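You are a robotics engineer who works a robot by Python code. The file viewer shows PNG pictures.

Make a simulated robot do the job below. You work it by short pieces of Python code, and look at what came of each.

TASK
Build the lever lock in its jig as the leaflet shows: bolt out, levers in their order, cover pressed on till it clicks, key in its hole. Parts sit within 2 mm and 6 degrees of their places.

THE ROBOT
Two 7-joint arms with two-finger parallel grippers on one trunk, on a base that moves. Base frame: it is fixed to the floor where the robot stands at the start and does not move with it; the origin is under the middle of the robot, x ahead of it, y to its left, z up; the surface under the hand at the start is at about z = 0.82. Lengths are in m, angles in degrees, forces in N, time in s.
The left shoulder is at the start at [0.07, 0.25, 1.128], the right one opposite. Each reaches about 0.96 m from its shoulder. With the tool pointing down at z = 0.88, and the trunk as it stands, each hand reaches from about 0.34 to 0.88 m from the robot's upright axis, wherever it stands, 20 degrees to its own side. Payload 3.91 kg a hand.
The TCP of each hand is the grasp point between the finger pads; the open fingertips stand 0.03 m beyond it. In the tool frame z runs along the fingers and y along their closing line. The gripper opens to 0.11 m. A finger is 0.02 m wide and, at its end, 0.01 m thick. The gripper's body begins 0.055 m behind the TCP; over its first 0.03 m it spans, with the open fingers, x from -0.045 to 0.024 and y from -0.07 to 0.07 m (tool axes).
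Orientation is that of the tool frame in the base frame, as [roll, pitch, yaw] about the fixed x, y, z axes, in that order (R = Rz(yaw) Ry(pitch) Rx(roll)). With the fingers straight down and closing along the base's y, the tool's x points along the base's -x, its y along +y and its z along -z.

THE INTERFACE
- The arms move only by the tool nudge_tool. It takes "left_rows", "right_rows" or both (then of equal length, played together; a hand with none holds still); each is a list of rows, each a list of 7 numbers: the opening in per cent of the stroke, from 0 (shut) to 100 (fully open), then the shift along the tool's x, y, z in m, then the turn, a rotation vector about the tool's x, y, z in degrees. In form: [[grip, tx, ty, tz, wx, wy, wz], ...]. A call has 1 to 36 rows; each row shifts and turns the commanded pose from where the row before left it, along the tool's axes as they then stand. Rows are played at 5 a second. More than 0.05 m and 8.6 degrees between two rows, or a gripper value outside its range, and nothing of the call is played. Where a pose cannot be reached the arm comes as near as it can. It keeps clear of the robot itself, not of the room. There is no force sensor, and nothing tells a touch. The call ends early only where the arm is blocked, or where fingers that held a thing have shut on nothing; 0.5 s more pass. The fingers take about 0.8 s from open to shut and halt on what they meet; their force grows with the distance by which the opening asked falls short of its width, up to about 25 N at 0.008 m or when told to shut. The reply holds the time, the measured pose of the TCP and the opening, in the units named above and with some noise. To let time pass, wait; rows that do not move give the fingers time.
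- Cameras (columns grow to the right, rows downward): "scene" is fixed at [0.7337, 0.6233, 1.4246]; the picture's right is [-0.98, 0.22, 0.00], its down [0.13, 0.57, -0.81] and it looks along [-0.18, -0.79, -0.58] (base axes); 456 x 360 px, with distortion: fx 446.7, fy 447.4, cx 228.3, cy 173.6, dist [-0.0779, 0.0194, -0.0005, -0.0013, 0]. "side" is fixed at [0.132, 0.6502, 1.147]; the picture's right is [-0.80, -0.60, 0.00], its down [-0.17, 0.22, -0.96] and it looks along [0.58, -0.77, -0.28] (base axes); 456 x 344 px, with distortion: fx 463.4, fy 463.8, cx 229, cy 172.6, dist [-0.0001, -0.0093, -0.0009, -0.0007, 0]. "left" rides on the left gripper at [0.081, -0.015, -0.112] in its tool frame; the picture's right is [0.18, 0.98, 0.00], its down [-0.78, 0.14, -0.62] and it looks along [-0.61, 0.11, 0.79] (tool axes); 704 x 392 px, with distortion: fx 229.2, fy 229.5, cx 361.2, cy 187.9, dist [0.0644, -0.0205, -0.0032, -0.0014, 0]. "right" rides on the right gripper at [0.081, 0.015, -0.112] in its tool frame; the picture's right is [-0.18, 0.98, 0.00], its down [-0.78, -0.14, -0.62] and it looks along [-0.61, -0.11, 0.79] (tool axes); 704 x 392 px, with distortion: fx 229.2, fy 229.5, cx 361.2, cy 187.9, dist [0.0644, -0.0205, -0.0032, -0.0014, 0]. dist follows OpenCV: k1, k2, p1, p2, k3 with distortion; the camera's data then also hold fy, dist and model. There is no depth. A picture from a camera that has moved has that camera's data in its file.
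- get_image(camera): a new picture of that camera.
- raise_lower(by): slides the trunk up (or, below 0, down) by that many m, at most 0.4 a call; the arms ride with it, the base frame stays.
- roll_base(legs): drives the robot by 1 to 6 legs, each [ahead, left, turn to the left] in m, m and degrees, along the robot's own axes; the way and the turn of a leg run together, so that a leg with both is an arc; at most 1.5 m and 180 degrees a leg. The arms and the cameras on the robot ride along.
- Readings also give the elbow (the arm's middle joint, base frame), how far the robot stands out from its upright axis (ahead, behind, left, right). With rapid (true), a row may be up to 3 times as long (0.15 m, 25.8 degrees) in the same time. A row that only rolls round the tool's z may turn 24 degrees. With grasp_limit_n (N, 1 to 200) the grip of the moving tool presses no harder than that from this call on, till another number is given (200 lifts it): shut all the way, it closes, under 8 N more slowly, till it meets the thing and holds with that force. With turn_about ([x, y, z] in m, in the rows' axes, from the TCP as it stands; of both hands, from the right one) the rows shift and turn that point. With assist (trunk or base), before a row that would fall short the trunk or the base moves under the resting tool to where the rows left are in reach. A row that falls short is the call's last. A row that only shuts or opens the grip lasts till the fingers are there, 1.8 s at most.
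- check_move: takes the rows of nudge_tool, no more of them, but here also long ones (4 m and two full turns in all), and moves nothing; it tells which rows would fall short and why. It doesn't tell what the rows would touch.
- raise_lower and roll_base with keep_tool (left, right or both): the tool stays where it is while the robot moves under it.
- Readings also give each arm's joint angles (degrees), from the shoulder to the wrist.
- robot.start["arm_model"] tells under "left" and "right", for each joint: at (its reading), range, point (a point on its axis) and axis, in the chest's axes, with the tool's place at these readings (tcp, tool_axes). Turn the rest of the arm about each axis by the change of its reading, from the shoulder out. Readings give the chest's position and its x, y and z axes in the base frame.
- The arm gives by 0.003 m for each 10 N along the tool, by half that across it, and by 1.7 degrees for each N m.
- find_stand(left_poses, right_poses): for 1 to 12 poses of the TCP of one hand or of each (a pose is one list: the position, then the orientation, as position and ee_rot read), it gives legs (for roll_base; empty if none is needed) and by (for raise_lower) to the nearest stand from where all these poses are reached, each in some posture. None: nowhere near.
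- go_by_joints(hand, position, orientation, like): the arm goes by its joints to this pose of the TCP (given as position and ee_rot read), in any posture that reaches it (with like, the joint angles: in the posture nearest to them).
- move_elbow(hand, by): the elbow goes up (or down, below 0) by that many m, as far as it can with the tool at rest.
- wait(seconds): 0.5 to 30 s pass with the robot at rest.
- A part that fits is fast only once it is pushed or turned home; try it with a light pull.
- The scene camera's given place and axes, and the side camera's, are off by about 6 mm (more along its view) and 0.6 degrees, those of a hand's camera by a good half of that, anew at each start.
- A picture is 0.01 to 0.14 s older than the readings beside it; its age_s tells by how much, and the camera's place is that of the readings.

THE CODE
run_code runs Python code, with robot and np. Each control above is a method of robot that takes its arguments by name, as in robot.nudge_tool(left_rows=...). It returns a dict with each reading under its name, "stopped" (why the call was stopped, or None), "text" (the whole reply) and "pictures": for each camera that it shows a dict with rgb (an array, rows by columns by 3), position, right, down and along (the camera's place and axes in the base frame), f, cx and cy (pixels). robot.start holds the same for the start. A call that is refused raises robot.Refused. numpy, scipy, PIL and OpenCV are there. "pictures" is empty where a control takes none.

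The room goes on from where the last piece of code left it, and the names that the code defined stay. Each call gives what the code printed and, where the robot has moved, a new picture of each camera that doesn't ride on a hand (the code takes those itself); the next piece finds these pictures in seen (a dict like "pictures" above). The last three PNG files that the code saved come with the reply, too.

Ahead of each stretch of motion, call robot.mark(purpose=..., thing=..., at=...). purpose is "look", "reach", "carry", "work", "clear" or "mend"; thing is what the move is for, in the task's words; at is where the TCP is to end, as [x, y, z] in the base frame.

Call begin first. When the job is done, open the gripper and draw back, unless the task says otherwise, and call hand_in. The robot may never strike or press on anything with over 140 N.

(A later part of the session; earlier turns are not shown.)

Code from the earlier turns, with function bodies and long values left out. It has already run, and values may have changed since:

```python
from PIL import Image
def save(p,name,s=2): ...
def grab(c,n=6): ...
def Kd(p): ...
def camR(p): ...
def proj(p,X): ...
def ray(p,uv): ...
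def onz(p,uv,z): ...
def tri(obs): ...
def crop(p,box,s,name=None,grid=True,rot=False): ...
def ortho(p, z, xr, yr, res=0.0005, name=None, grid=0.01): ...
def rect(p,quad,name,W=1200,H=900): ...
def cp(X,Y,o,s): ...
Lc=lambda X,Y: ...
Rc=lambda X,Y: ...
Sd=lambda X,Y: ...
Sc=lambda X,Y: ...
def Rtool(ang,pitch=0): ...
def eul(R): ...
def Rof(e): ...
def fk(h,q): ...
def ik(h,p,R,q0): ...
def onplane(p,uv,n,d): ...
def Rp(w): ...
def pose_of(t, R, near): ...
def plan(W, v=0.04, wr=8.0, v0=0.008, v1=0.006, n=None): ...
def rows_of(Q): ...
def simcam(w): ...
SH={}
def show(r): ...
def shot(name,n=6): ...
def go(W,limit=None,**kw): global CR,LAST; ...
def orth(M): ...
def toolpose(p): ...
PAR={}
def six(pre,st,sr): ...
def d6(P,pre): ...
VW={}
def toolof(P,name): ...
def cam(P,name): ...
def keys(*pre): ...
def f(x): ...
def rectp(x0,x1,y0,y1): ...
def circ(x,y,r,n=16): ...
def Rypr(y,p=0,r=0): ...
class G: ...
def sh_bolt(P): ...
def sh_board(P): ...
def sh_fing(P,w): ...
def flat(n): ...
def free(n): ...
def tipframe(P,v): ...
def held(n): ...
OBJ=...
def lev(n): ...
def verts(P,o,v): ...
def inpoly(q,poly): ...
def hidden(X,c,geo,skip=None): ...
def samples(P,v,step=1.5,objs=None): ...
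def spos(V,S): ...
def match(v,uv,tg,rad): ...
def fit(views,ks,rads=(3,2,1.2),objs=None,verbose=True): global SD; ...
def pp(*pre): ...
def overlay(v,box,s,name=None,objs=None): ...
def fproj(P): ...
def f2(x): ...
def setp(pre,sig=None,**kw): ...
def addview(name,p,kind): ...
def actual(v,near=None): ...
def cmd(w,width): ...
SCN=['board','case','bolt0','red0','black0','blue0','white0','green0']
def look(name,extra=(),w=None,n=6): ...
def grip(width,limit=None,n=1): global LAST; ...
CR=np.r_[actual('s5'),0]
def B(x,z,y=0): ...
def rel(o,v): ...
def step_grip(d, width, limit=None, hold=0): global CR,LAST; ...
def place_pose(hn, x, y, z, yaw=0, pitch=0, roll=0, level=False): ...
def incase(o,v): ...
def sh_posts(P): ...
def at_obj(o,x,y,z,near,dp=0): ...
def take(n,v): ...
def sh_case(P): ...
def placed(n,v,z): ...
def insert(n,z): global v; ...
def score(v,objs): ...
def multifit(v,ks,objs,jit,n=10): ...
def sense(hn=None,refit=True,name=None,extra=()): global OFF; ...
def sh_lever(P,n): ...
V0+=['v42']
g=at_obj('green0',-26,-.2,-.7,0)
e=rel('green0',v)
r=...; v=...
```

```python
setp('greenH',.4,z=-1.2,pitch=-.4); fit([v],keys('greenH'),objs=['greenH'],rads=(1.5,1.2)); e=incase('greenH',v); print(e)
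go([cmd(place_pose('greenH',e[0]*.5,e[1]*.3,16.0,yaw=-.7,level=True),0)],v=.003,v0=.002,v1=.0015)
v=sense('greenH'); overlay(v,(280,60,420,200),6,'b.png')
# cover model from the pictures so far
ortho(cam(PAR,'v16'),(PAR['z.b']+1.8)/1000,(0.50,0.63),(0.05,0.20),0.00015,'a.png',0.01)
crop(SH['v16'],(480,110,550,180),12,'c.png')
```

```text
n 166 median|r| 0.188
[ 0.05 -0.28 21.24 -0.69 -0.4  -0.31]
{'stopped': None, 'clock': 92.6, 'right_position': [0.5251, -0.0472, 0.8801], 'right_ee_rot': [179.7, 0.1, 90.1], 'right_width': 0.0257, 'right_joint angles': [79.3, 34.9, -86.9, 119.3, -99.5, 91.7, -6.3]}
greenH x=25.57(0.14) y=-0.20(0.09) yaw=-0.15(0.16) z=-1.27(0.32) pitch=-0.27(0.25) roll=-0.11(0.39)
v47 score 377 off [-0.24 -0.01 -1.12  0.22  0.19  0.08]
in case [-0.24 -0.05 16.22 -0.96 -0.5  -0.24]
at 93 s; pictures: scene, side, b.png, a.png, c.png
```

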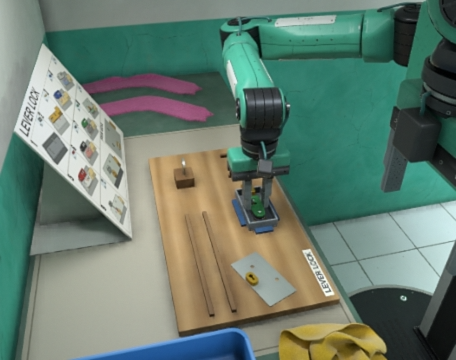

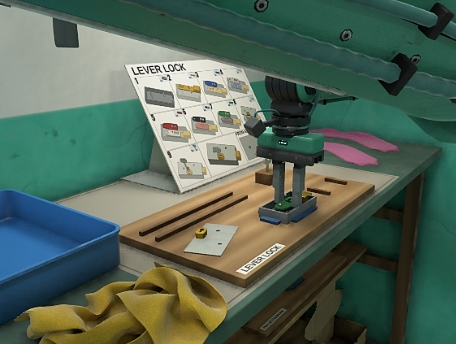

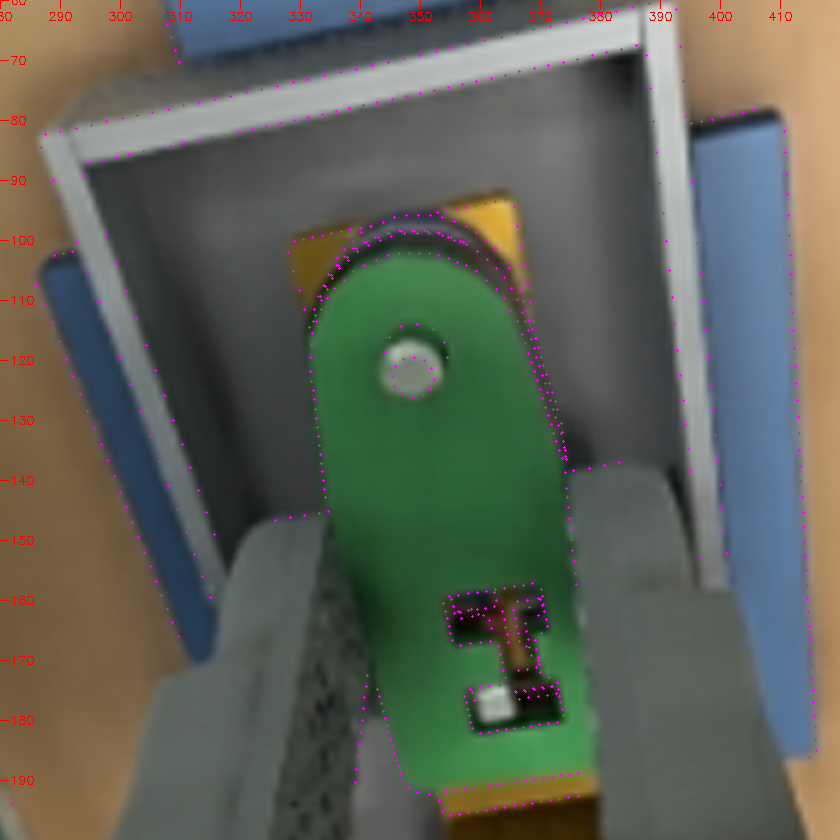

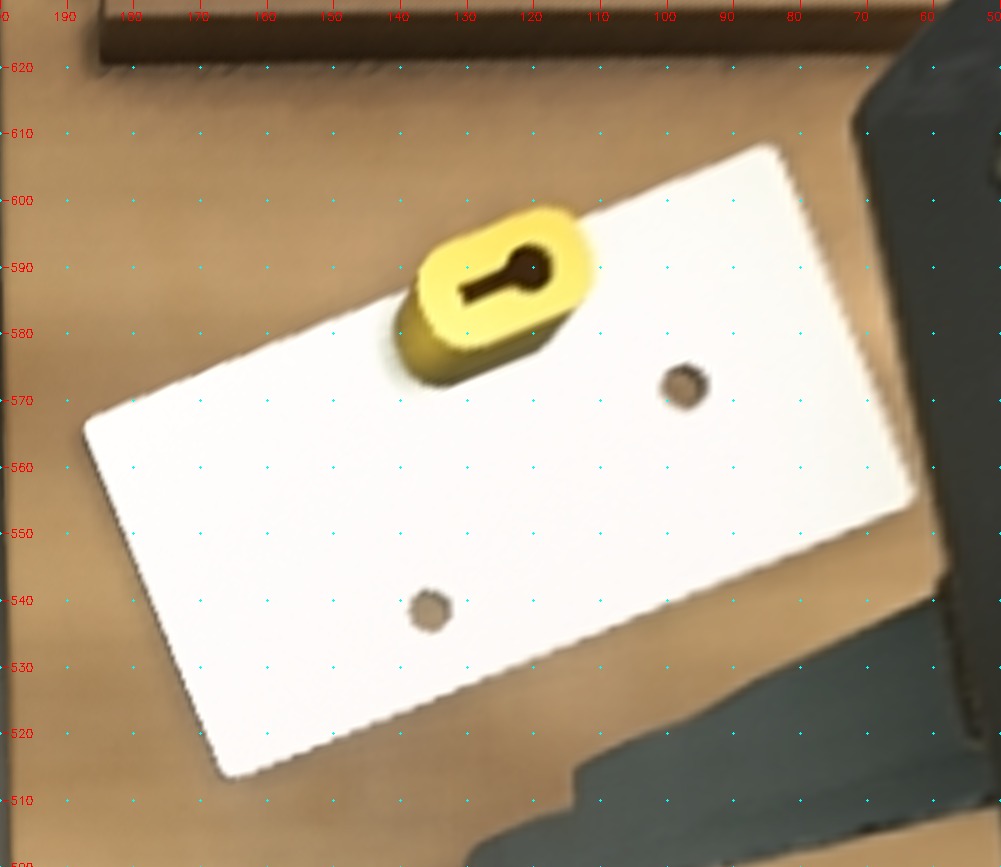

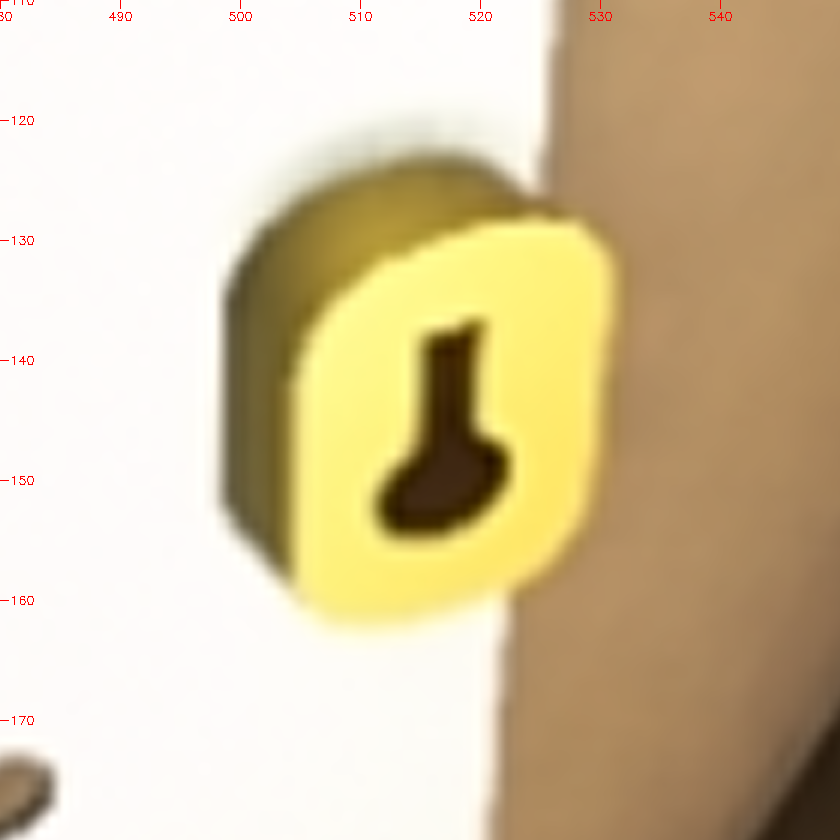

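```python
def rrect(x0,x1,y0,y1,r,n=4):
    o=[]
    for (cx,cy),a0 in zip([(x1-r,y0+r),(x1-r,y1-r),(x0+r,y1-r),(x0+r,y0+r)],[-90,0,90,180]):
        a=np.radians(np.linspace(a0,a0+90,n)); o.append(np.c_[cx+r*np.cos(a),cy+r*np.sin(a)])
    return np.concatenate(o)
def keyhole(x,y,r,w,l):
    a0=np.arcsin(min(.9,w/r)); a=np.linspace(-np.pi+a0,np.pi-a0,11)
    return np.r_[np.c_[x+r*np.cos(a),y+r*np.sin(a)],[[x-l,y+w],[x-l,y-w]]]
def sh_cover(P):
    g=G(P,'V')
    return [([rrect(-g.l,g.e,-g.w,g.w,1.5,2),circ(0,0,g.h,12)[::-1],circ(-g.qx,-g.qy,g.h,12)[::-1]],0,g.t,.9),
            ([rrect(g.b0,g.b1,g.ky-g.bw,g.ky+g.bw,g.br),keyhole(g.kx,g.ky,g.kr,g.kw,g.kl)[::-1]],g.t,g.bh,'top')]
setp('V',1.5,l=86,e=26,w=29,h=3.25,qx=48,qy=17,b0=-37,b1=-12,ky=20.5,bw=8,br=6,kx=-20.5,kr=3.3,kw=1.4,kl=10,bh=10); setp('V',.3,t=2)
setp('cover0',4,x=572,y=97.5,yaw=-68); OBJ['cover0']=(lambda P,v:sh_cover(P),flat('cover0'))
vs=['s0','s1','l0','l2','scene0','side0','v16','v17','v24','v30','v42']
for k in vs: VW[k]['objs'].append('cover0')
fit(vs,keys('cover0'),objs=['cover0'],rads=(3,2)); fit(vs,keys('cover0','V'),objs=['cover0'],rads=(3,2,1.5,1.2))
fit(V0,list(PAR),rads=(1.5,1.2)); pp('cover0','V','C','case')
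overlay('v16',(400,20,560,220),5,'a.png'); overlay('v24',(120,170,280,280),6,'b.png')
```

```text
n 1447 median|r| 0.331
n 1368 median|r| 0.174
n 18634 median|r| 0.092
cover0 x=571.83(0.21) y=97.65(0.24) yaw=-67.88(0.07)
V l=85.88(0.15) e=25.99(0.13) w=29.04(0.04) h=3.35(0.06) qx=47.88(0.18) qy=16.77(0.12) b0=-37.91(0.19) b1=-12.98(0.19) ky=20.50(0.06) bw=7.58(0.06) br=5.88(0.32) kx=-22.02(0.17) kr=3.29(0.08) kw=1.38(0.08) kl=10.28(0.24) bh=11.20(0.08) t=2.54(0.07)
C l=85.82(0.12) e=26.00(0.05) w=28.97(0.03) t=2.95(0.02) n=12.62(0.12) h=19.39(0.06) jl=40.49(0.06) jw=10.49(0.04) js=17.58(0.07) jh=6.04(0.11) jk=2.30(0.21) px=0.11(0.10) py=-0.04(0.09) qx=47.69(0.29) qy=17.07(0.10) pr=3.00(2.00) ph=25.04(0.59) f=3.00(0.30) pt=2.10(0.04) jx=0.23(0.05) jy=-0.17(0.02) je=12.57(0.05)
case x=525.46(0.16) y=-21.03(0.18) yaw=90.86(0.04)
at 93 s; pictures: a.png, b.png
```

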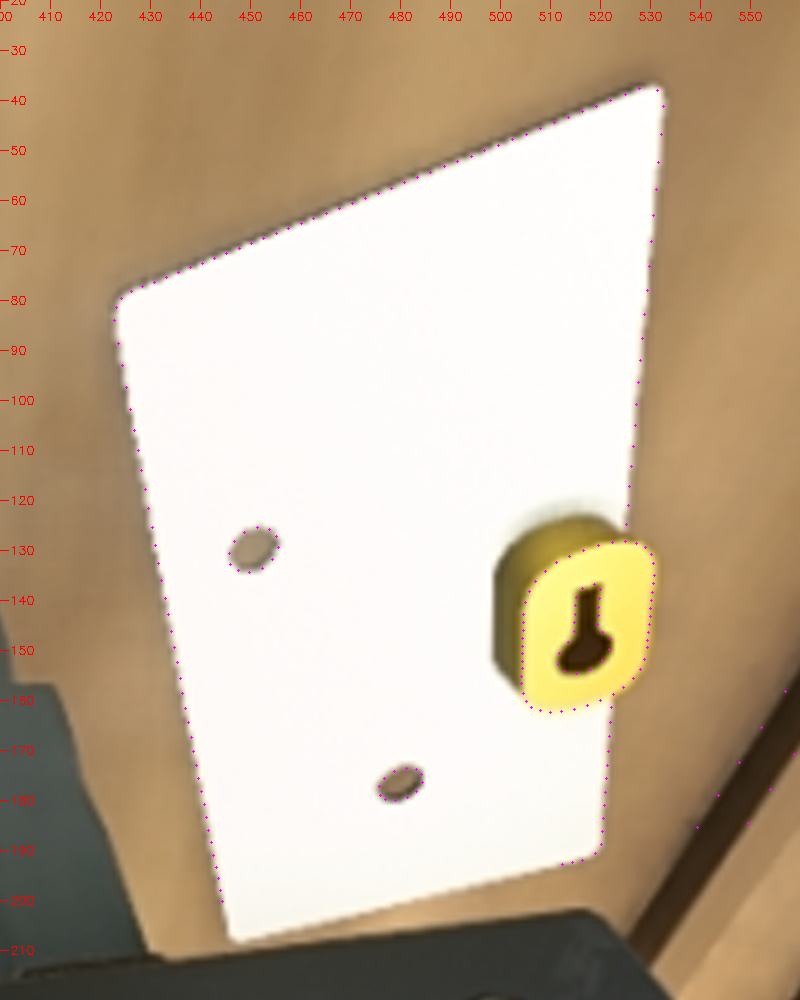

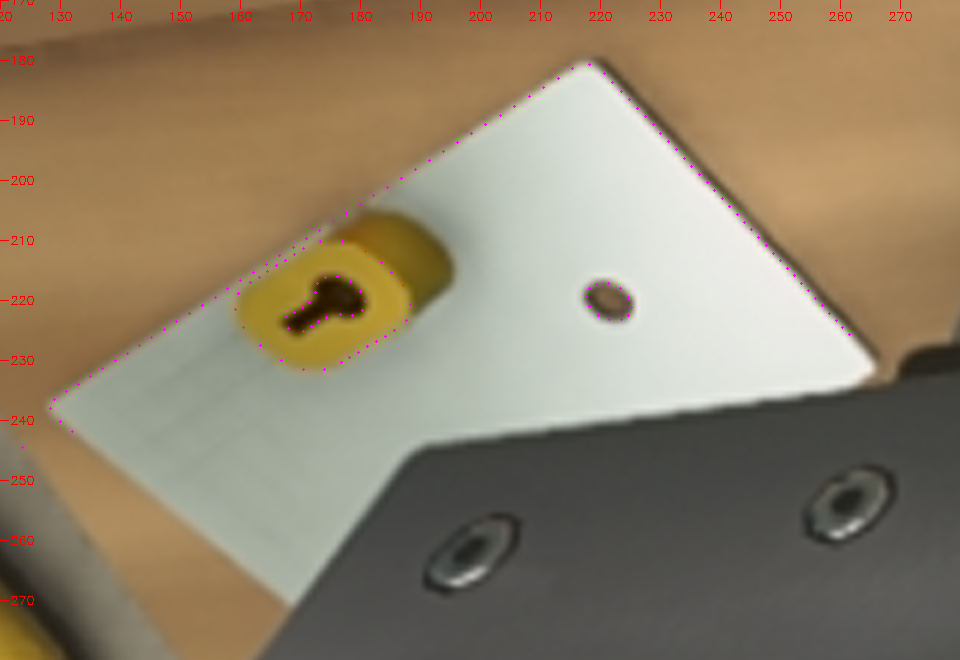

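```python
SCN.append('cover0')
a=actual(v); up=a.copy(); up[2]+=.018
OFF=np.array([0,.001,0.0003,0,.05,0.05])
hb=at_obj('cover0',-26,20.5,17,-68); print(hb)
Wp=[np.r_[CR[:2],up[2],CR[3:6],.0293],cmd([a[0]+.01,a[1]+.03,.918,55,0,0],.0293),cmd([hb[0]-.005,hb[1]-.015,.905,-55,0,0],.025),cmd(hb,.025)]
Q=plan([CR]+Wp,v0=.005,v=.03); tx=robot.check_move(right_rows=rows_of(Q))['text']; print(len(Q),tx)
if 'every row' in tx:
    robot.mark(purpose='clear',thing='green lever',at=list(map(float,up[:3])))
    grip(.0293); placed('green',v,15.6)
    robot.mark(purpose='reach',thing='cover',at=list(map(float,hb[:3])))
    r=go(Wp,v0=.005,v=.03)
    v=sense(); print(rel('cover0',v)); overlay(v,(260,40,480,230),5,'b.png')
    pS=grab('scene',8); pD=grab('side',8); pL=grab('left',8)
    for nm,p_,kd in(('scene1',pS,'scene'),('side1',pD,'side')): addview(nm,p_,kd); VW[nm]['objs']=list(SCN)
    Image.fromarray(np.hstack([overlay('scene1',(220,175,290,240),9,None,['green2','bolt2','case']),overlay('side1',(250,170,325,235),9,None,['green2','bolt2','case'])])).save('a.png')
    crop(pL,(20,0,170,90),8,'c.png')
```

```text
[  0.58102   0.12946   0.88127 -67.87713  -0.        0.     ]
25 every row is in reach
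{'stopped': None, 'clock': 93.2, 'right_position': [0.525, -0.0476, 0.8799], 'right_ee_rot': [179.8, 0.2, 90.2], 'right_width': 0.0296, 'right_joint angles': [79.3, 34.8, -87.0, 119.3, -99.5, 91.7, -6.3]}
{'stopped': None, 'clock': 98.3, 'right_position': [0.5811, 0.1302, 0.8829], 'right_ee_rot': [179.8, -0.4, -67.8], 'right_width': 0.0265, 'right_joint angles': [75.8, 7.4, -81.1, 92.9, -104.0, 97.7, 151.2]}
v48 score 231 off [-0.22  1.59 -0.98 -0.1  -0.33  0.27]
[-25.17  20.37  20.18   0.1    0.38  -0.22]
at 98 s; pictures: scene, side, b.png, a.png, c.png
```

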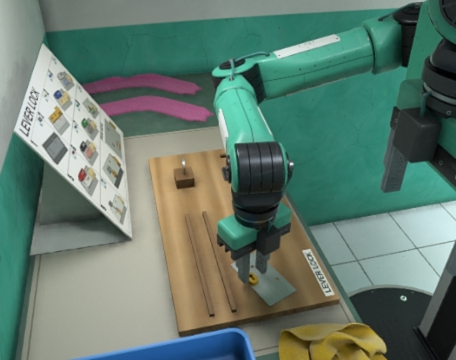

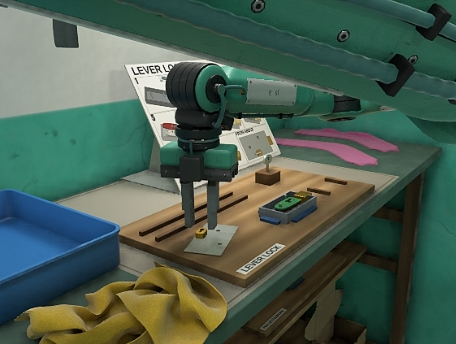

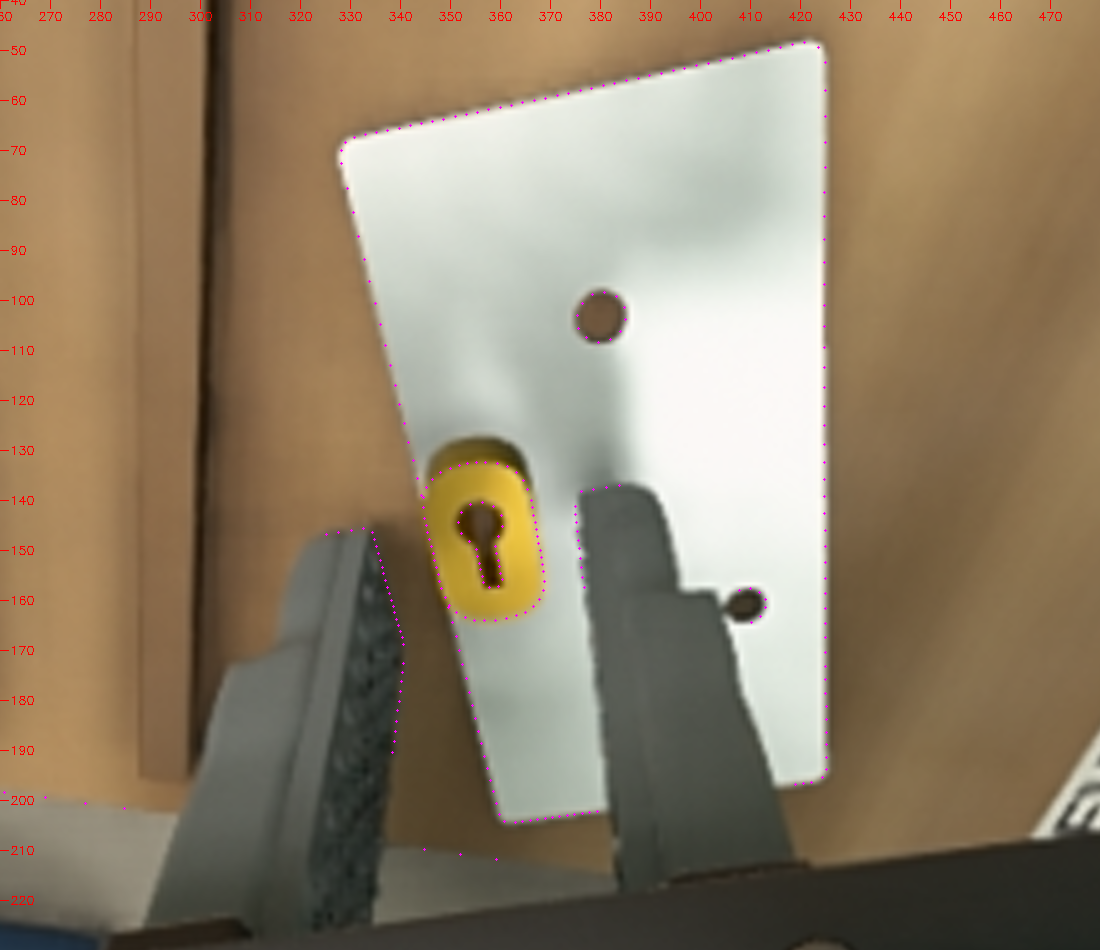

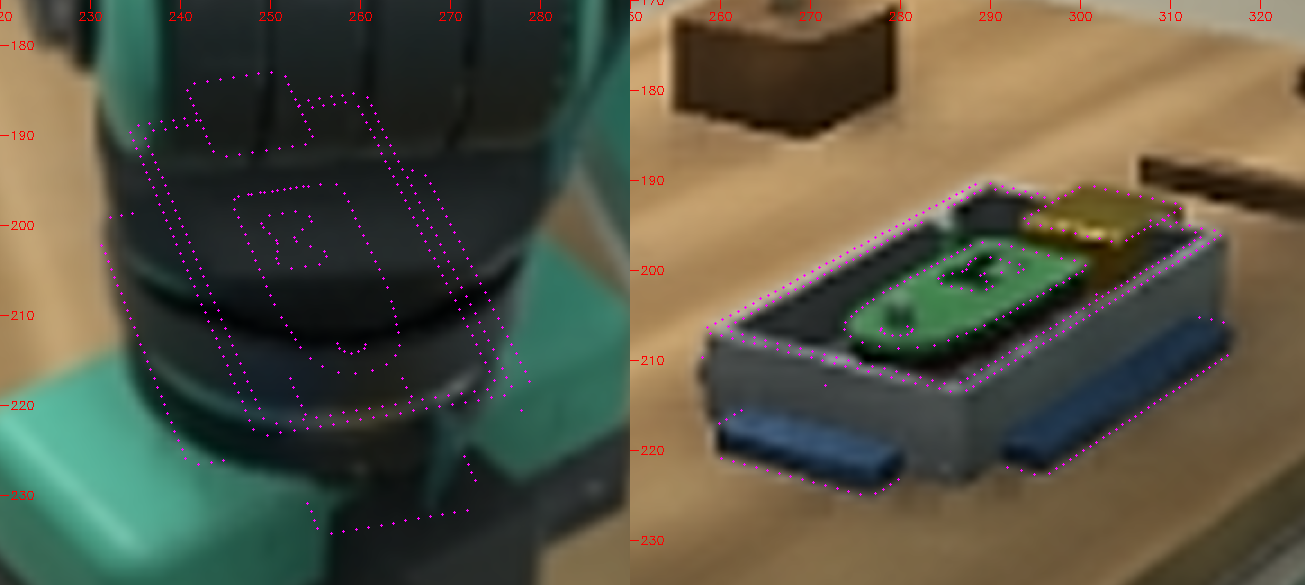

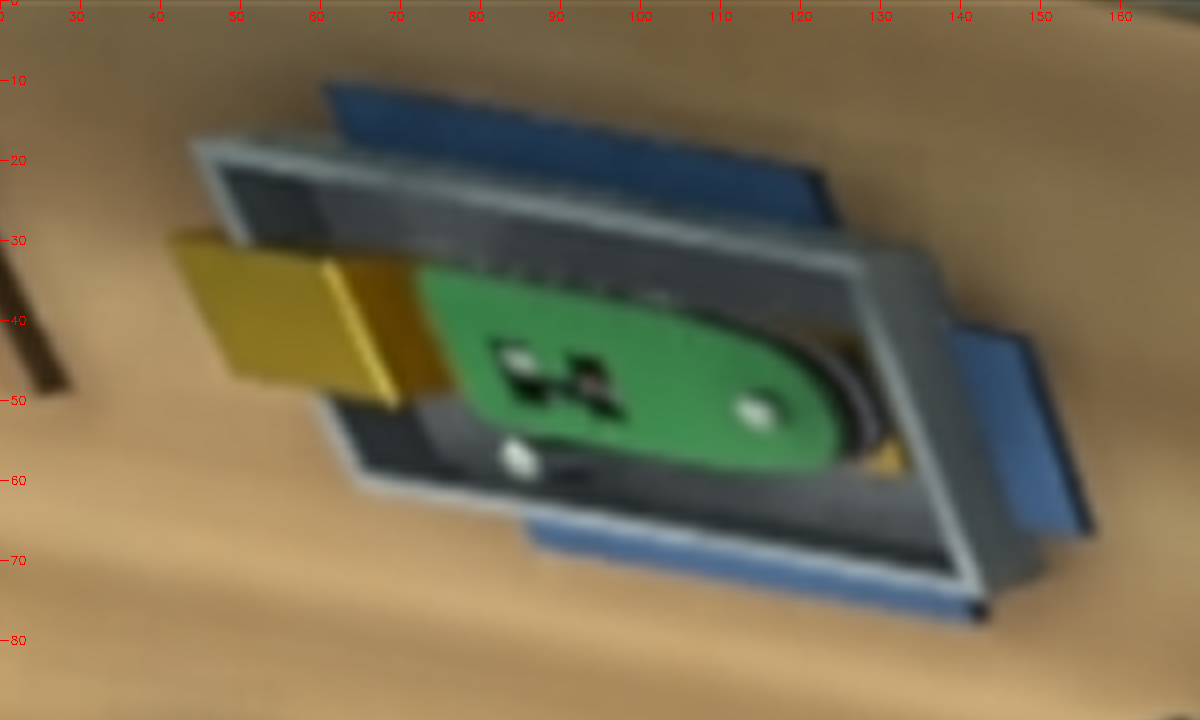

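```python
V0+=['v48']; addview('l3',pL,'le'); VW['l3']['objs']=['board','case','bolt2','green2']
g=at_obj('cover0',-26,20.5,2.7,-68)
robot.mark(purpose='reach',thing='cover',at=list(map(float,g[:3])))
r=go([cmd(g,.022)],v=.006,v0=.004,v1=.0015)
v=sense(); e=rel('cover0',v); print(e)
if 3.8<e[2]<5.8 and abs(e[1]-20.5)<2:
    r=step_grip([0,0,(4.8-e[2])/1000*.8,0,0,0],0,hold=1); take('cover',v); setp('coverH',2,y=-20.5); setp('coverH',1.5,pitch=0,roll=0); setp('coverH',.8,z=-4.8)
    v=sense('coverH'); print(rel('cover0',v))
overlay(v,(260,40,480,230),5,'a.png')
fit(['l3'],keys('v_l3'),objs=['case']); fit(['l3','side1'],keys('green2'),objs=['green2']); print(incase('green2',v))
t,R=OBJ['case'][1](PAR,None)
for u,u2 in(((114.3,51.3),(348.4,122.3)),((84.7,57.3),None)):
    ob_=[(cam(PAR,'l3'),u),(cam(PAR,'v47'),u2)] if u2 else [(cam(PAR,'l3'),u),(cam(PAR,'v15'),(379.6,130.3))]
    X,er=tri(ob_); print((X*1000-t)@R,er)
```

```text
{'stopped': None, 'clock': 99.4, 'right_position': [0.581, 0.1303, 0.8672], 'right_ee_rot': [-179.6, -0.2, -67.7], 'right_width': 0.0233, 'right_joint angles': [74.6, 7.7, -82.2, 93.1, -105.6, 96.2, 151.1]}
v49 score 226 off [ 0.21  2.06 -0.85 -0.22 -0.62 -0.17]
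[-25.57  20.16   4.47   0.13   0.29   0.44]
{'stopped': None, 'clock': 100.3, 'right_position': [0.5808, 0.1302, 0.8674], 'right_ee_rot': [-179.3, 0.1, -68.2], 'right_width': 0.0145, 'right_joint angles': [74.5, 7.8, -82.0, 93.4, -105.8, 96.0, 151.6]}
coverH x=25.90(0.07) y=-20.57(0.04) yaw=0.14(0.07) z=-4.24(0.19) pitch=0.02(0.25) roll=-0.58(0.32)
v50 score 57 off [ 0.03  1.53 -0.61  0.32 -0.2  -0.25]
in case [ 118.37  -47.82    0.01 -159.01   -0.11   -0.06]
[-26.22  20.57   4.49  -0.41  -0.13   0.52]
n 213 median|r| 0.17
n 151 median|r| 0.156
[-0.34  0.1  16.12 -0.65 -0.07 -0.02]
[-0.76161  0.23358 22.6706 ] [0.3, 0.3]
[-48.50233 -16.83531  22.65532] [0.0, 0.0]
at 100 s; pictures: scene, side, a.png
```

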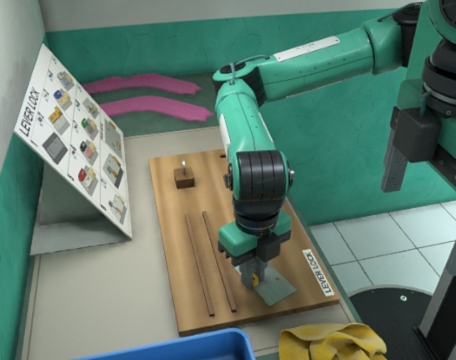

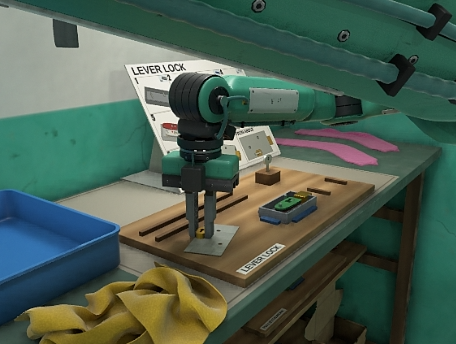

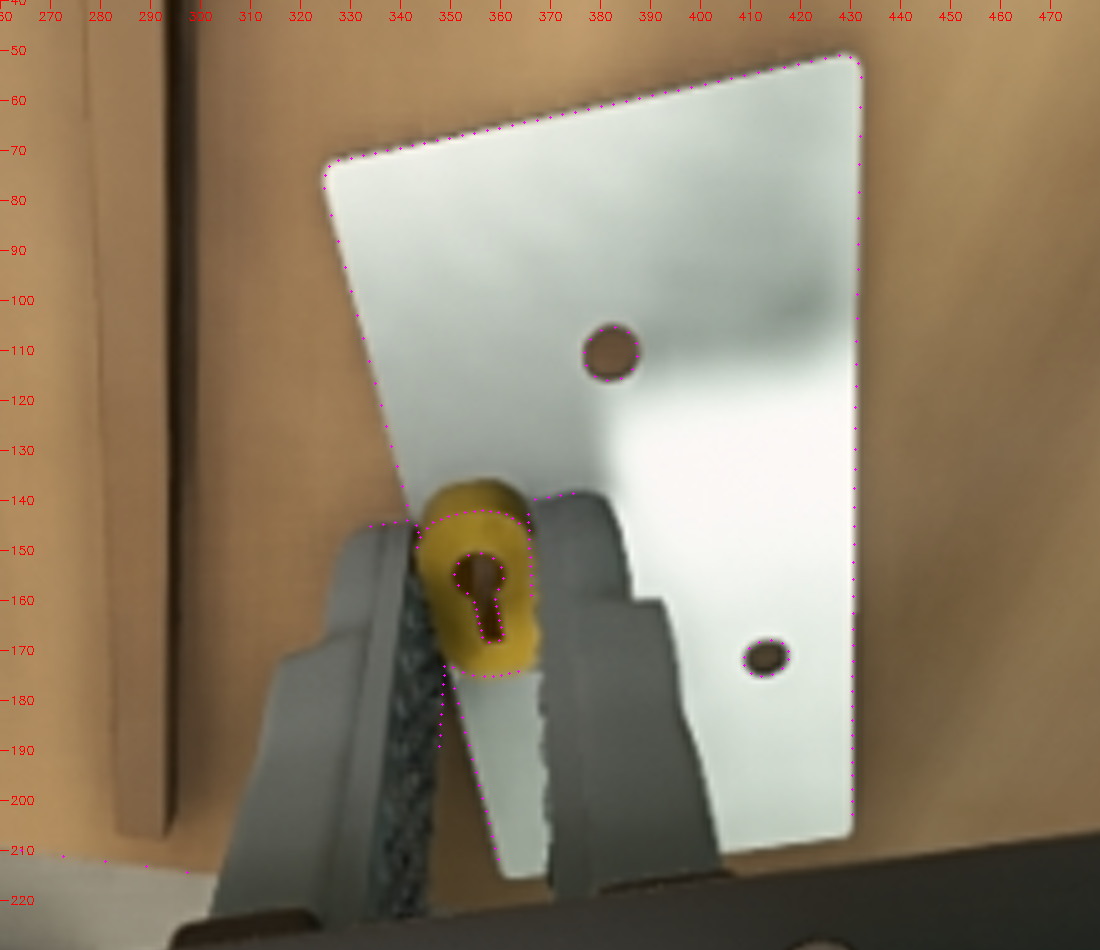

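```python
setp('C',.05,ph=23.7); setp('C',1,px=-.3,qx=48.2)
fit(['s9','v12','v15','v20','v22','v23','v35','v41','v47'],['C.px','C.py','C.qx','C.qy'],objs=['posts'],rads=(1.2,1)); pp('C')
a=actual(v); u=a.copy(); u[2]+=.014; u[4:6]=0
robot.mark(purpose='carry',thing='cover',at=list(map(float,place_pose('coverH',0,0,27.5)[:3])))
r=go([cmd(u,0)],v=.008,v0=.002,v1=.005)
v=sense('coverH'); overlay(v,(260,40,480,230),4,'a.png')
if r['right_width']>.013 and abs(PAR['coverH.pitch'])<2 and abs(PAR['coverH.roll'])<2.5:
    h=place_pose('coverH',-.3,0,27.5); OFF=np.array([-.0005,-.0004,.0002,.1,.2,-.15]); print(h)
    r=go([cmd([a[0]-.004,a[1]-.012,.902,a[3]+10,0,0],0),cmd([a[0]-.03,a[1]-.07,.918,5,0,0],0),cmd([h[0]+.005,h[1]+.012,.91,h[3]-10,h[4],h[5]],0),cmd(h,0)],v=.025,wr=7.5,v0=.005,v1=.003)
    v=sense('coverH'); overlay(v,(260,30,480,230),6,'b.png')
```

```text
n 108 median|r| 0.225
C l=85.82 e=26.00 w=28.97 t=2.95 n=12.62 h=19.39 jl=40.49 jw=10.49 js=17.58 jh=6.04 jk=2.30 px=0.02(0.05) py=0.15(0.05) qx=48.31(0.10) qy=17.04(0.10) pr=3.00 ph=23.70 f=3.00 pt=2.10 jx=0.23 jy=-0.17 je=12.57
{'stopped': None, 'clock': 101.3, 'right_position': [0.5809, 0.1309, 0.8816], 'right_ee_rot': [179.8, 0.0, -68.2], 'right_width': 0.0145, 'right_joint angles': [75.6, 7.5, -81.1, 93.0, -104.1, 97.5, 151.6]}
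coverH x=25.96(0.07) y=-20.56(0.04) yaw=0.15(0.07) z=-4.20(0.18) pitch=0.01(0.25) roll=-0.60(0.31)
v51 score 53 off [-0.45  0.78 -1.13  0.33 -0.38  0.03]
in case [ 118.7   -47.96   15.   -159.01    0.2    -0.88]
[ 0.50558 -0.04753  0.8943  90.70401 -0.01317  0.59877]
{'stopped': None, 'clock': 107.2, 'right_position': [0.5043, -0.0459, 0.8962], 'right_ee_rot': [-179.3, -0.1, 90.4], 'right_width': 0.0145, 'right_joint angles': [80.4, 35.3, -85.8, 122.5, -96.9, 93.0, -3.8]}
coverH x=26.17(0.07) y=-20.63(0.04) yaw=0.08(0.07) z=-3.69(0.18) pitch=0.36(0.25) roll=-0.32(0.30)
v52 score 159 off [ 0.26 -0.82 -0.98  0.26  0.02 -0.18]
in case [ 0.39  0.63 29.27 -0.23  0.52  0.31]
at 107 s; pictures: scene, side, a.png, b.png
```

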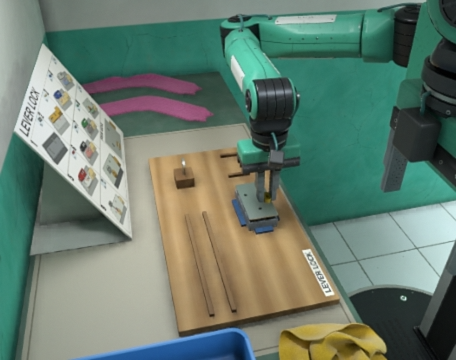

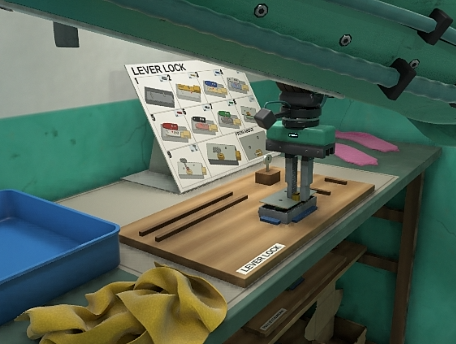

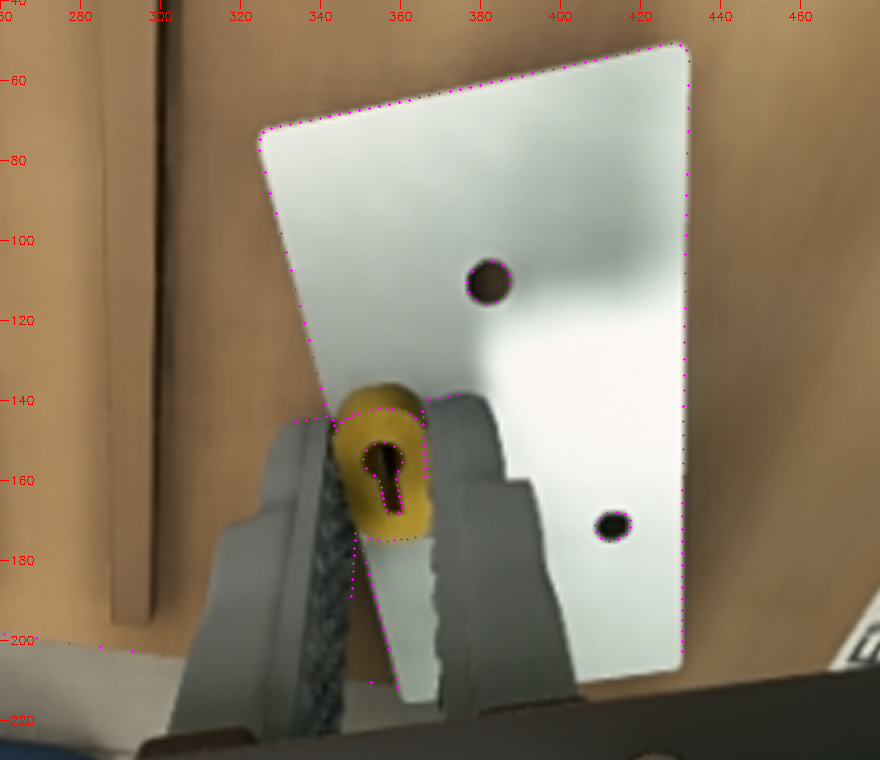

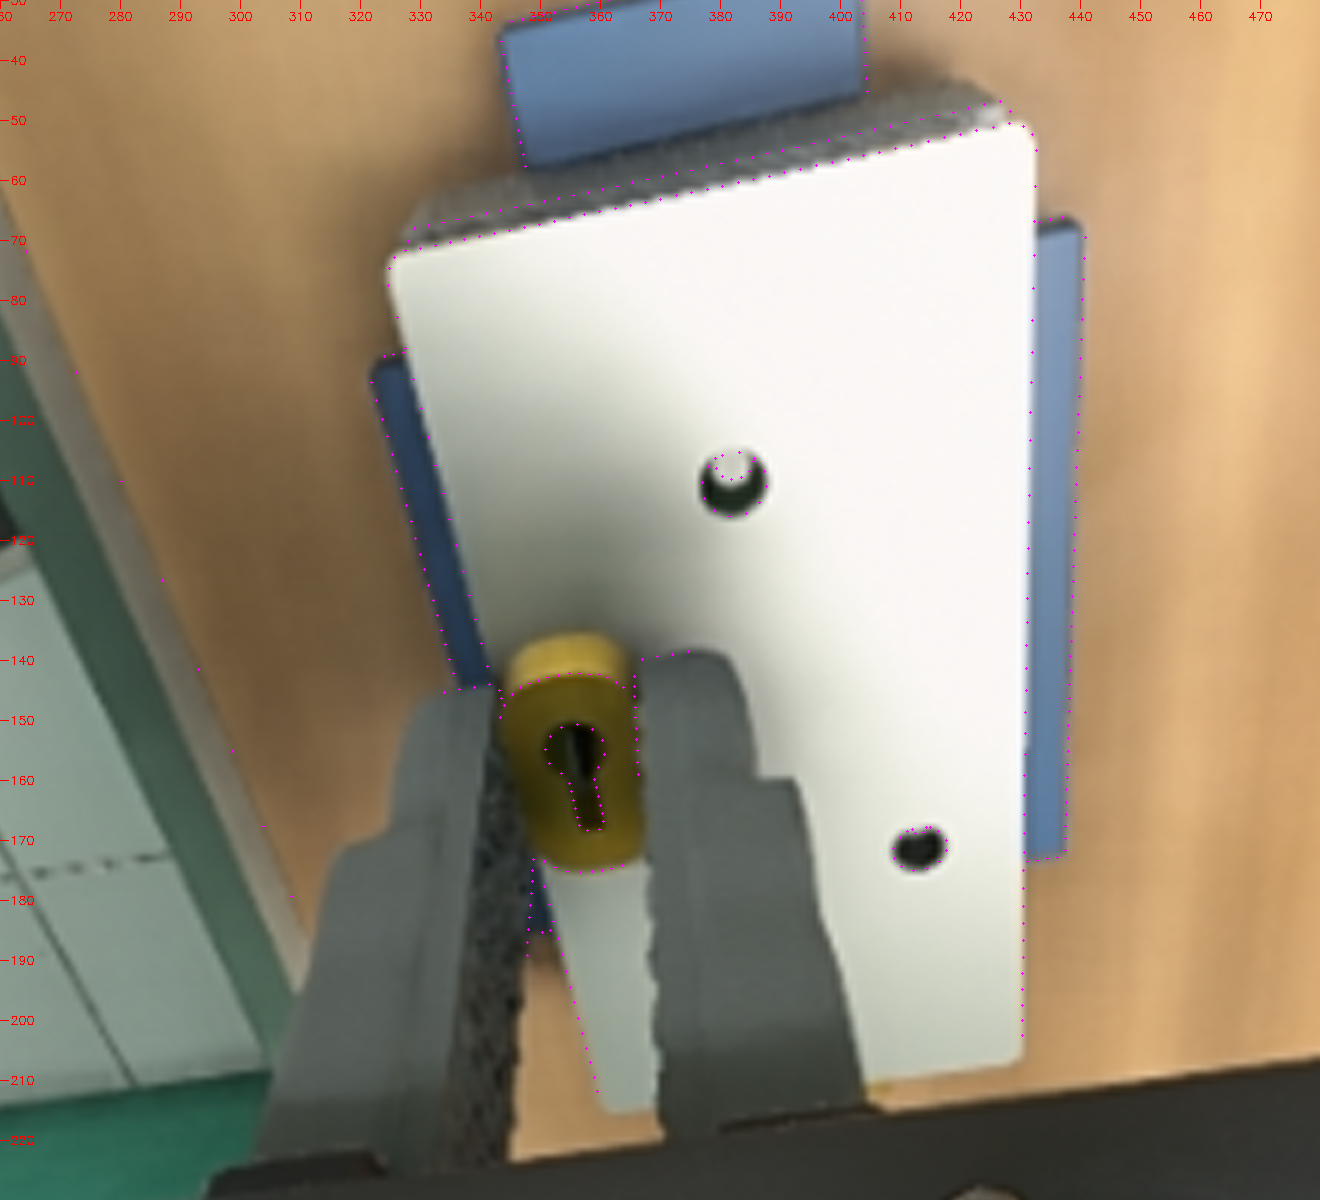

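```python
setp('coverH',.08,z=-4.15,pitch=.1,roll=-.5)
fit([v],keys('coverH'),objs=['coverH'],rads=(1.5,1.2)); pp('coverH'); e=incase('coverH',v); print(e)
robot.mark(purpose='carry',thing='cover',at=list(map(float,place_pose('coverH',0,0,19.5)[:3])))
r=go([cmd(place_pose('coverH',-.1,.1,24.0),0)],v=.002,v0=.0015,v1=.001)
v=sense('coverH'); overlay(v,(310,40,450,220),7,'b.png')
```

```text
n 183 median|r| 0.164
coverH x=26.05(0.04) y=-20.61(0.05) yaw=0.12(0.07) z=-4.08(0.07) pitch=0.09(0.07) roll=-0.49(0.08)
[ 0.27  0.65 28.87 -0.19  0.26  0.14]
{'stopped': None, 'clock': 108.0, 'right_position': [0.5056, -0.0474, 0.89], 'right_ee_rot': [-179.8, 0.1, 91.1], 'right_width': 0.0145, 'right_joint angles': [80.1, 35.4, -86.2, 122.6, -97.8, 92.7, -4.3]}
coverH x=26.04(0.04) y=-20.61(0.05) yaw=0.12(0.07) z=-4.09(0.07) pitch=0.10(0.07) roll=-0.49(0.08)
v53 score 163 off [ 0.26 -0.58 -0.6  -0.   -0.02  0.15]
in case [-0.23  0.02 23.74  0.26  0.05 -0.33]
at 108 s; pictures: scene, side, b.png
```

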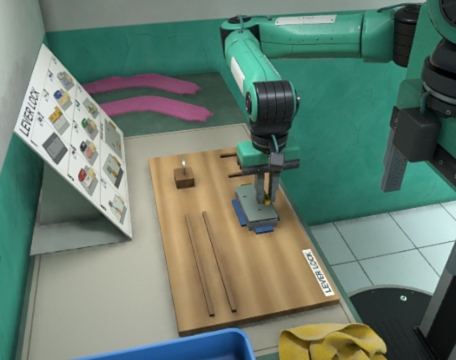

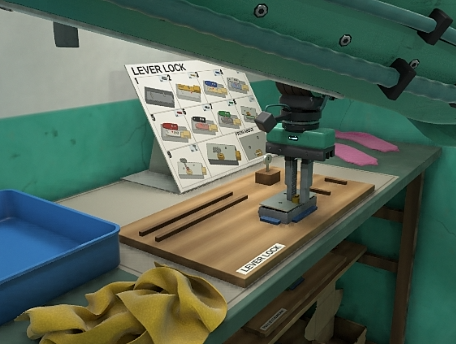

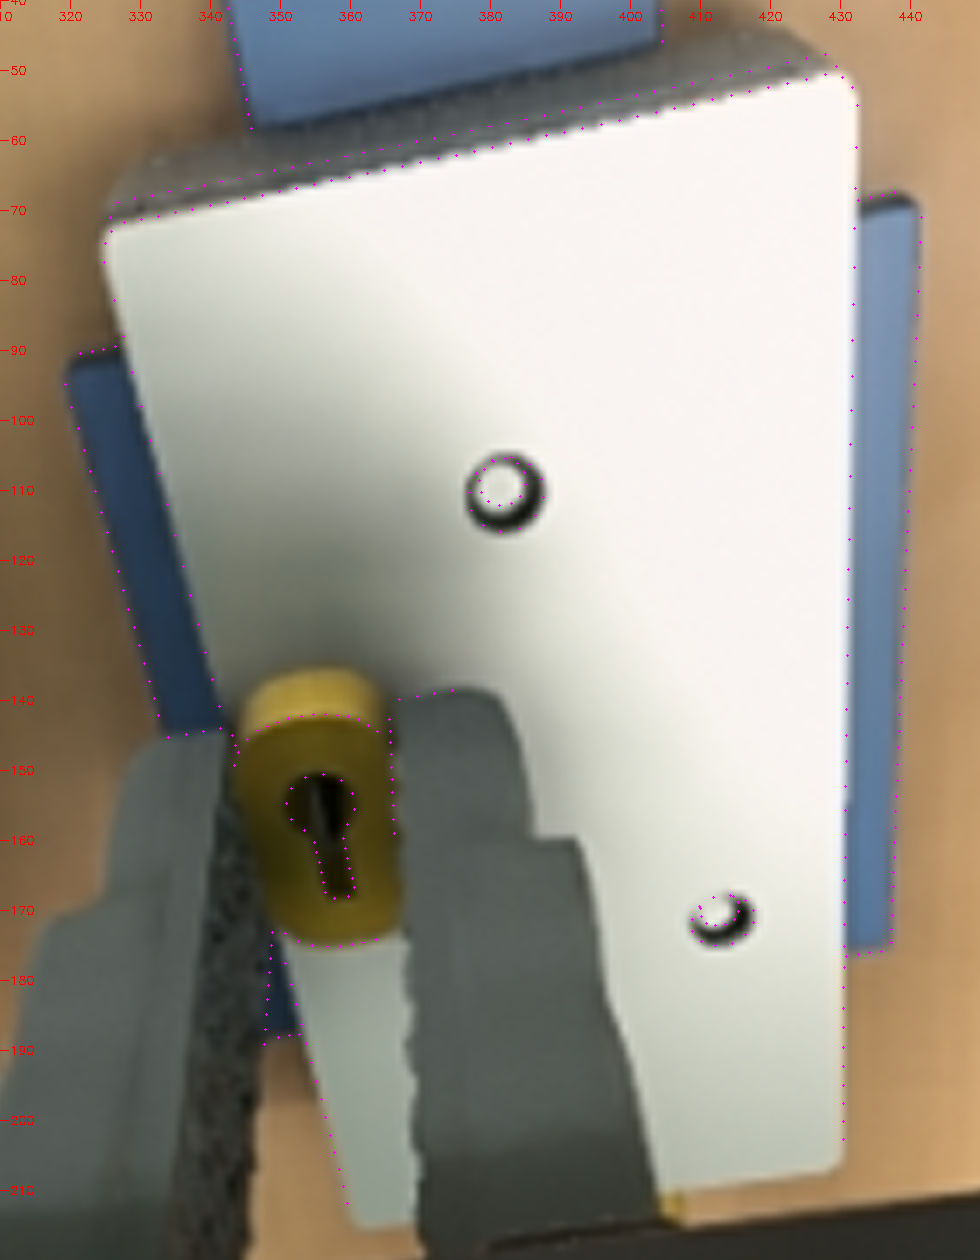

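```python
setp('coverH',.4,z=-4.15,pitch=.1,roll=-.5)
r=go([cmd(place_pose('coverH',-.1,.1,18.8,yaw=.1,roll=-.1),0)],v=.002,v0=.0012,v1=.001)
v=sense('coverH'); overlay(v,(310,40,450,220),7,'b.png')
crop(grab('side',8),(250,170,325,235),12,'a.png')
```

```text
{'stopped': None, 'clock': 108.7, 'right_position': [0.5052, -0.0476, 0.888], 'right_ee_rot': [-179.8, 0.0, 91.1], 'right_width': 0.0145, 'right_joint angles': [79.8, 35.4, -86.4, 122.5, -98.3, 92.5, -4.4]}
coverH x=26.11(0.06) y=-20.63(0.04) yaw=0.09(0.07) z=-3.77(0.16) pitch=0.31(0.22) roll=-0.44(0.25)
v54 score 171 off [ 0.28 -0.28 -2.03 -0.15 -0.09  0.32]
in case [-0.24  0.08 20.7   0.23  0.28 -0.2 ]
at 109 s; pictures: scene, side, b.png, a.png
```

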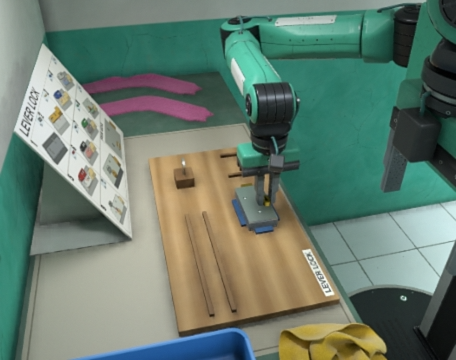

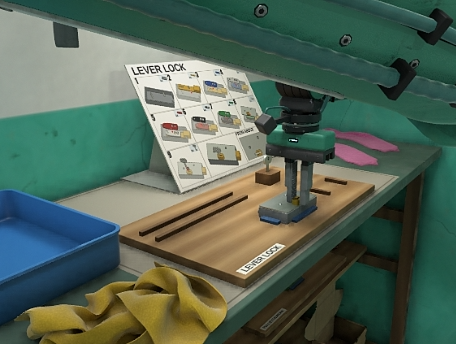

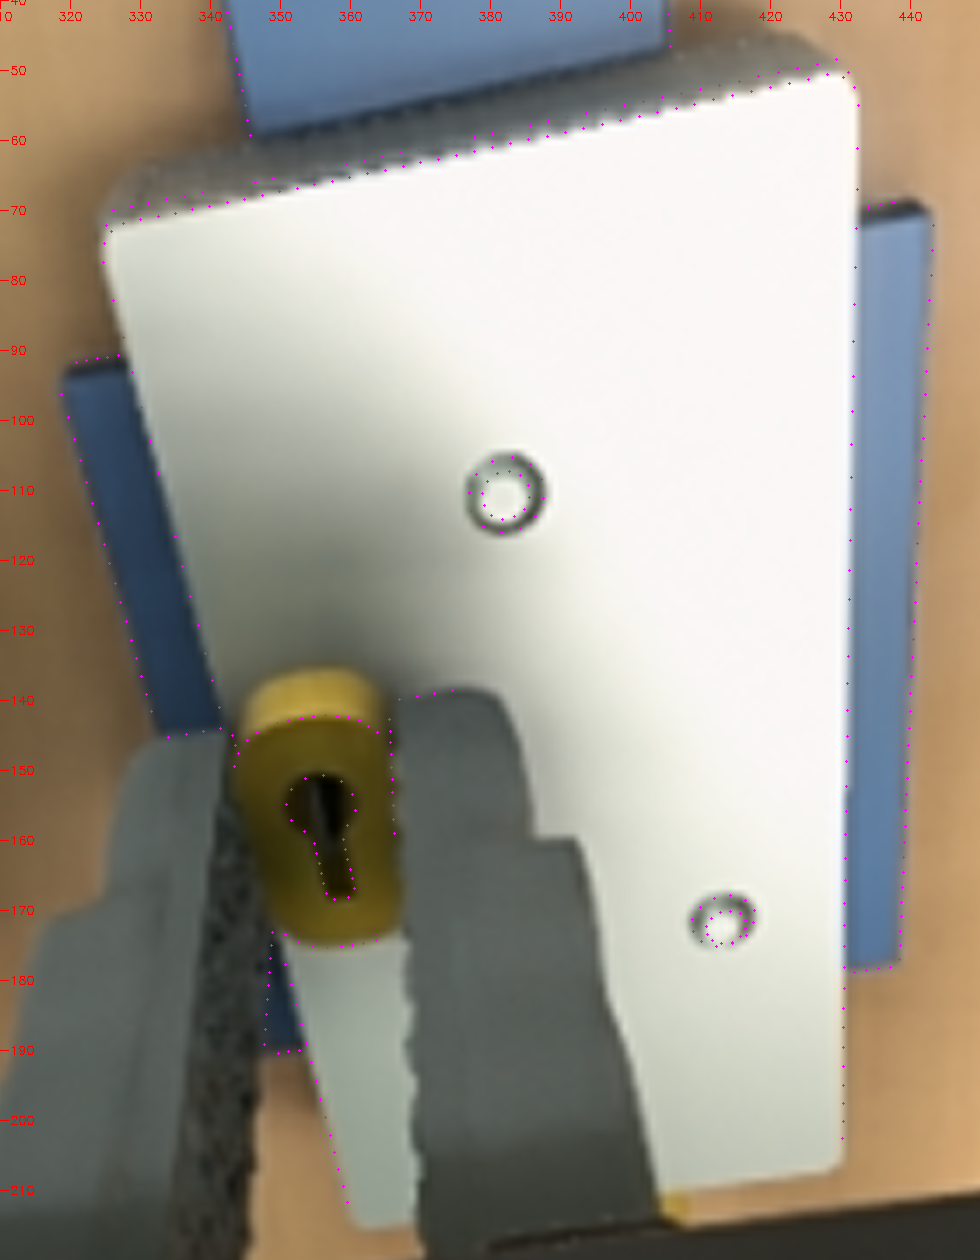

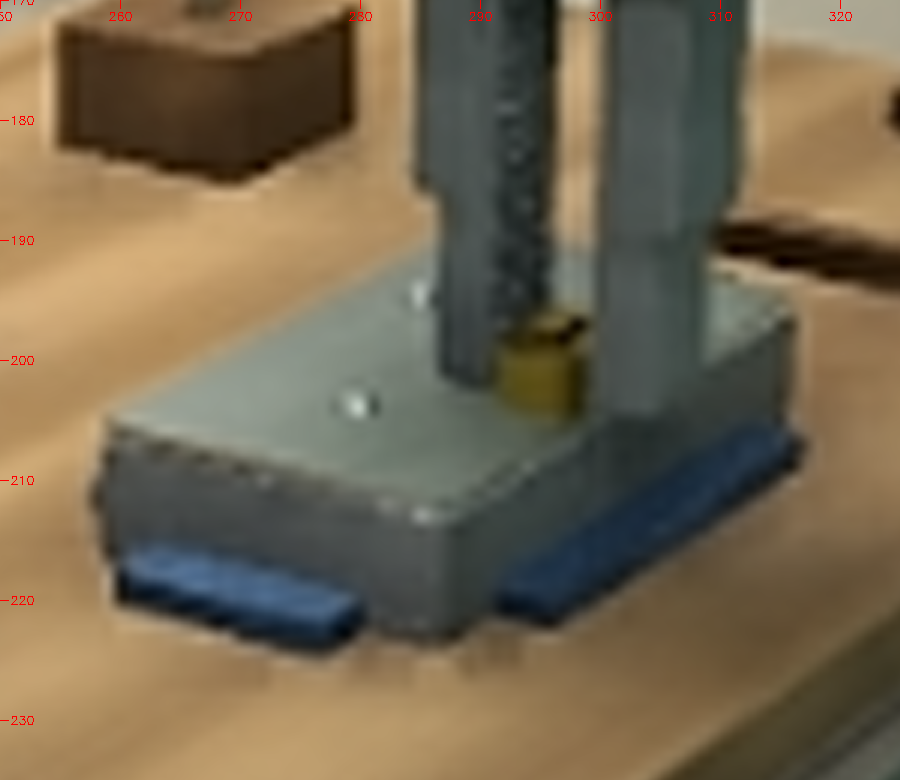

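```python
vA=v; CA0=CR.copy()
robot.mark(purpose='work',thing='cover',at=list(map(float,place_pose('coverH',0,0,19.4)[:3])))
N=CR.copy(); N[2]-=.006
r=go([N],v=.0015,v0=.0015,v1=.001)
setp('coverH',1.,z=-3.8,pitch=.2,roll=-.5)
v=sense('coverH'); overlay(v,(310,40,450,220),7,'b.png')
crop(grab('side',8),(250,170,325,235),12,'a.png')
```

```text
{'stopped': None, 'clock': 109.8, 'right_position': [0.5053, -0.0482, 0.8861], 'right_ee_rot': [179.8, -0.1, 91.0], 'right_width': 0.0145, 'right_joint angles': [79.6, 35.4, -86.5, 122.5, -98.7, 92.3, -4.4]}
coverH x=26.01(0.07) y=-20.46(0.05) yaw=0.20(0.07) z=-4.26(0.20) pitch=-0.14(0.28) roll=0.22(0.30)
v55 score 160 off [ 0.85 -0.76 -7.22 -0.08 -0.04  0.6 ]
in case [ 0.1   0.61 19.48  0.26 -0.21  0.18]
at 110 s; pictures: scene, side, b.png, a.png
```

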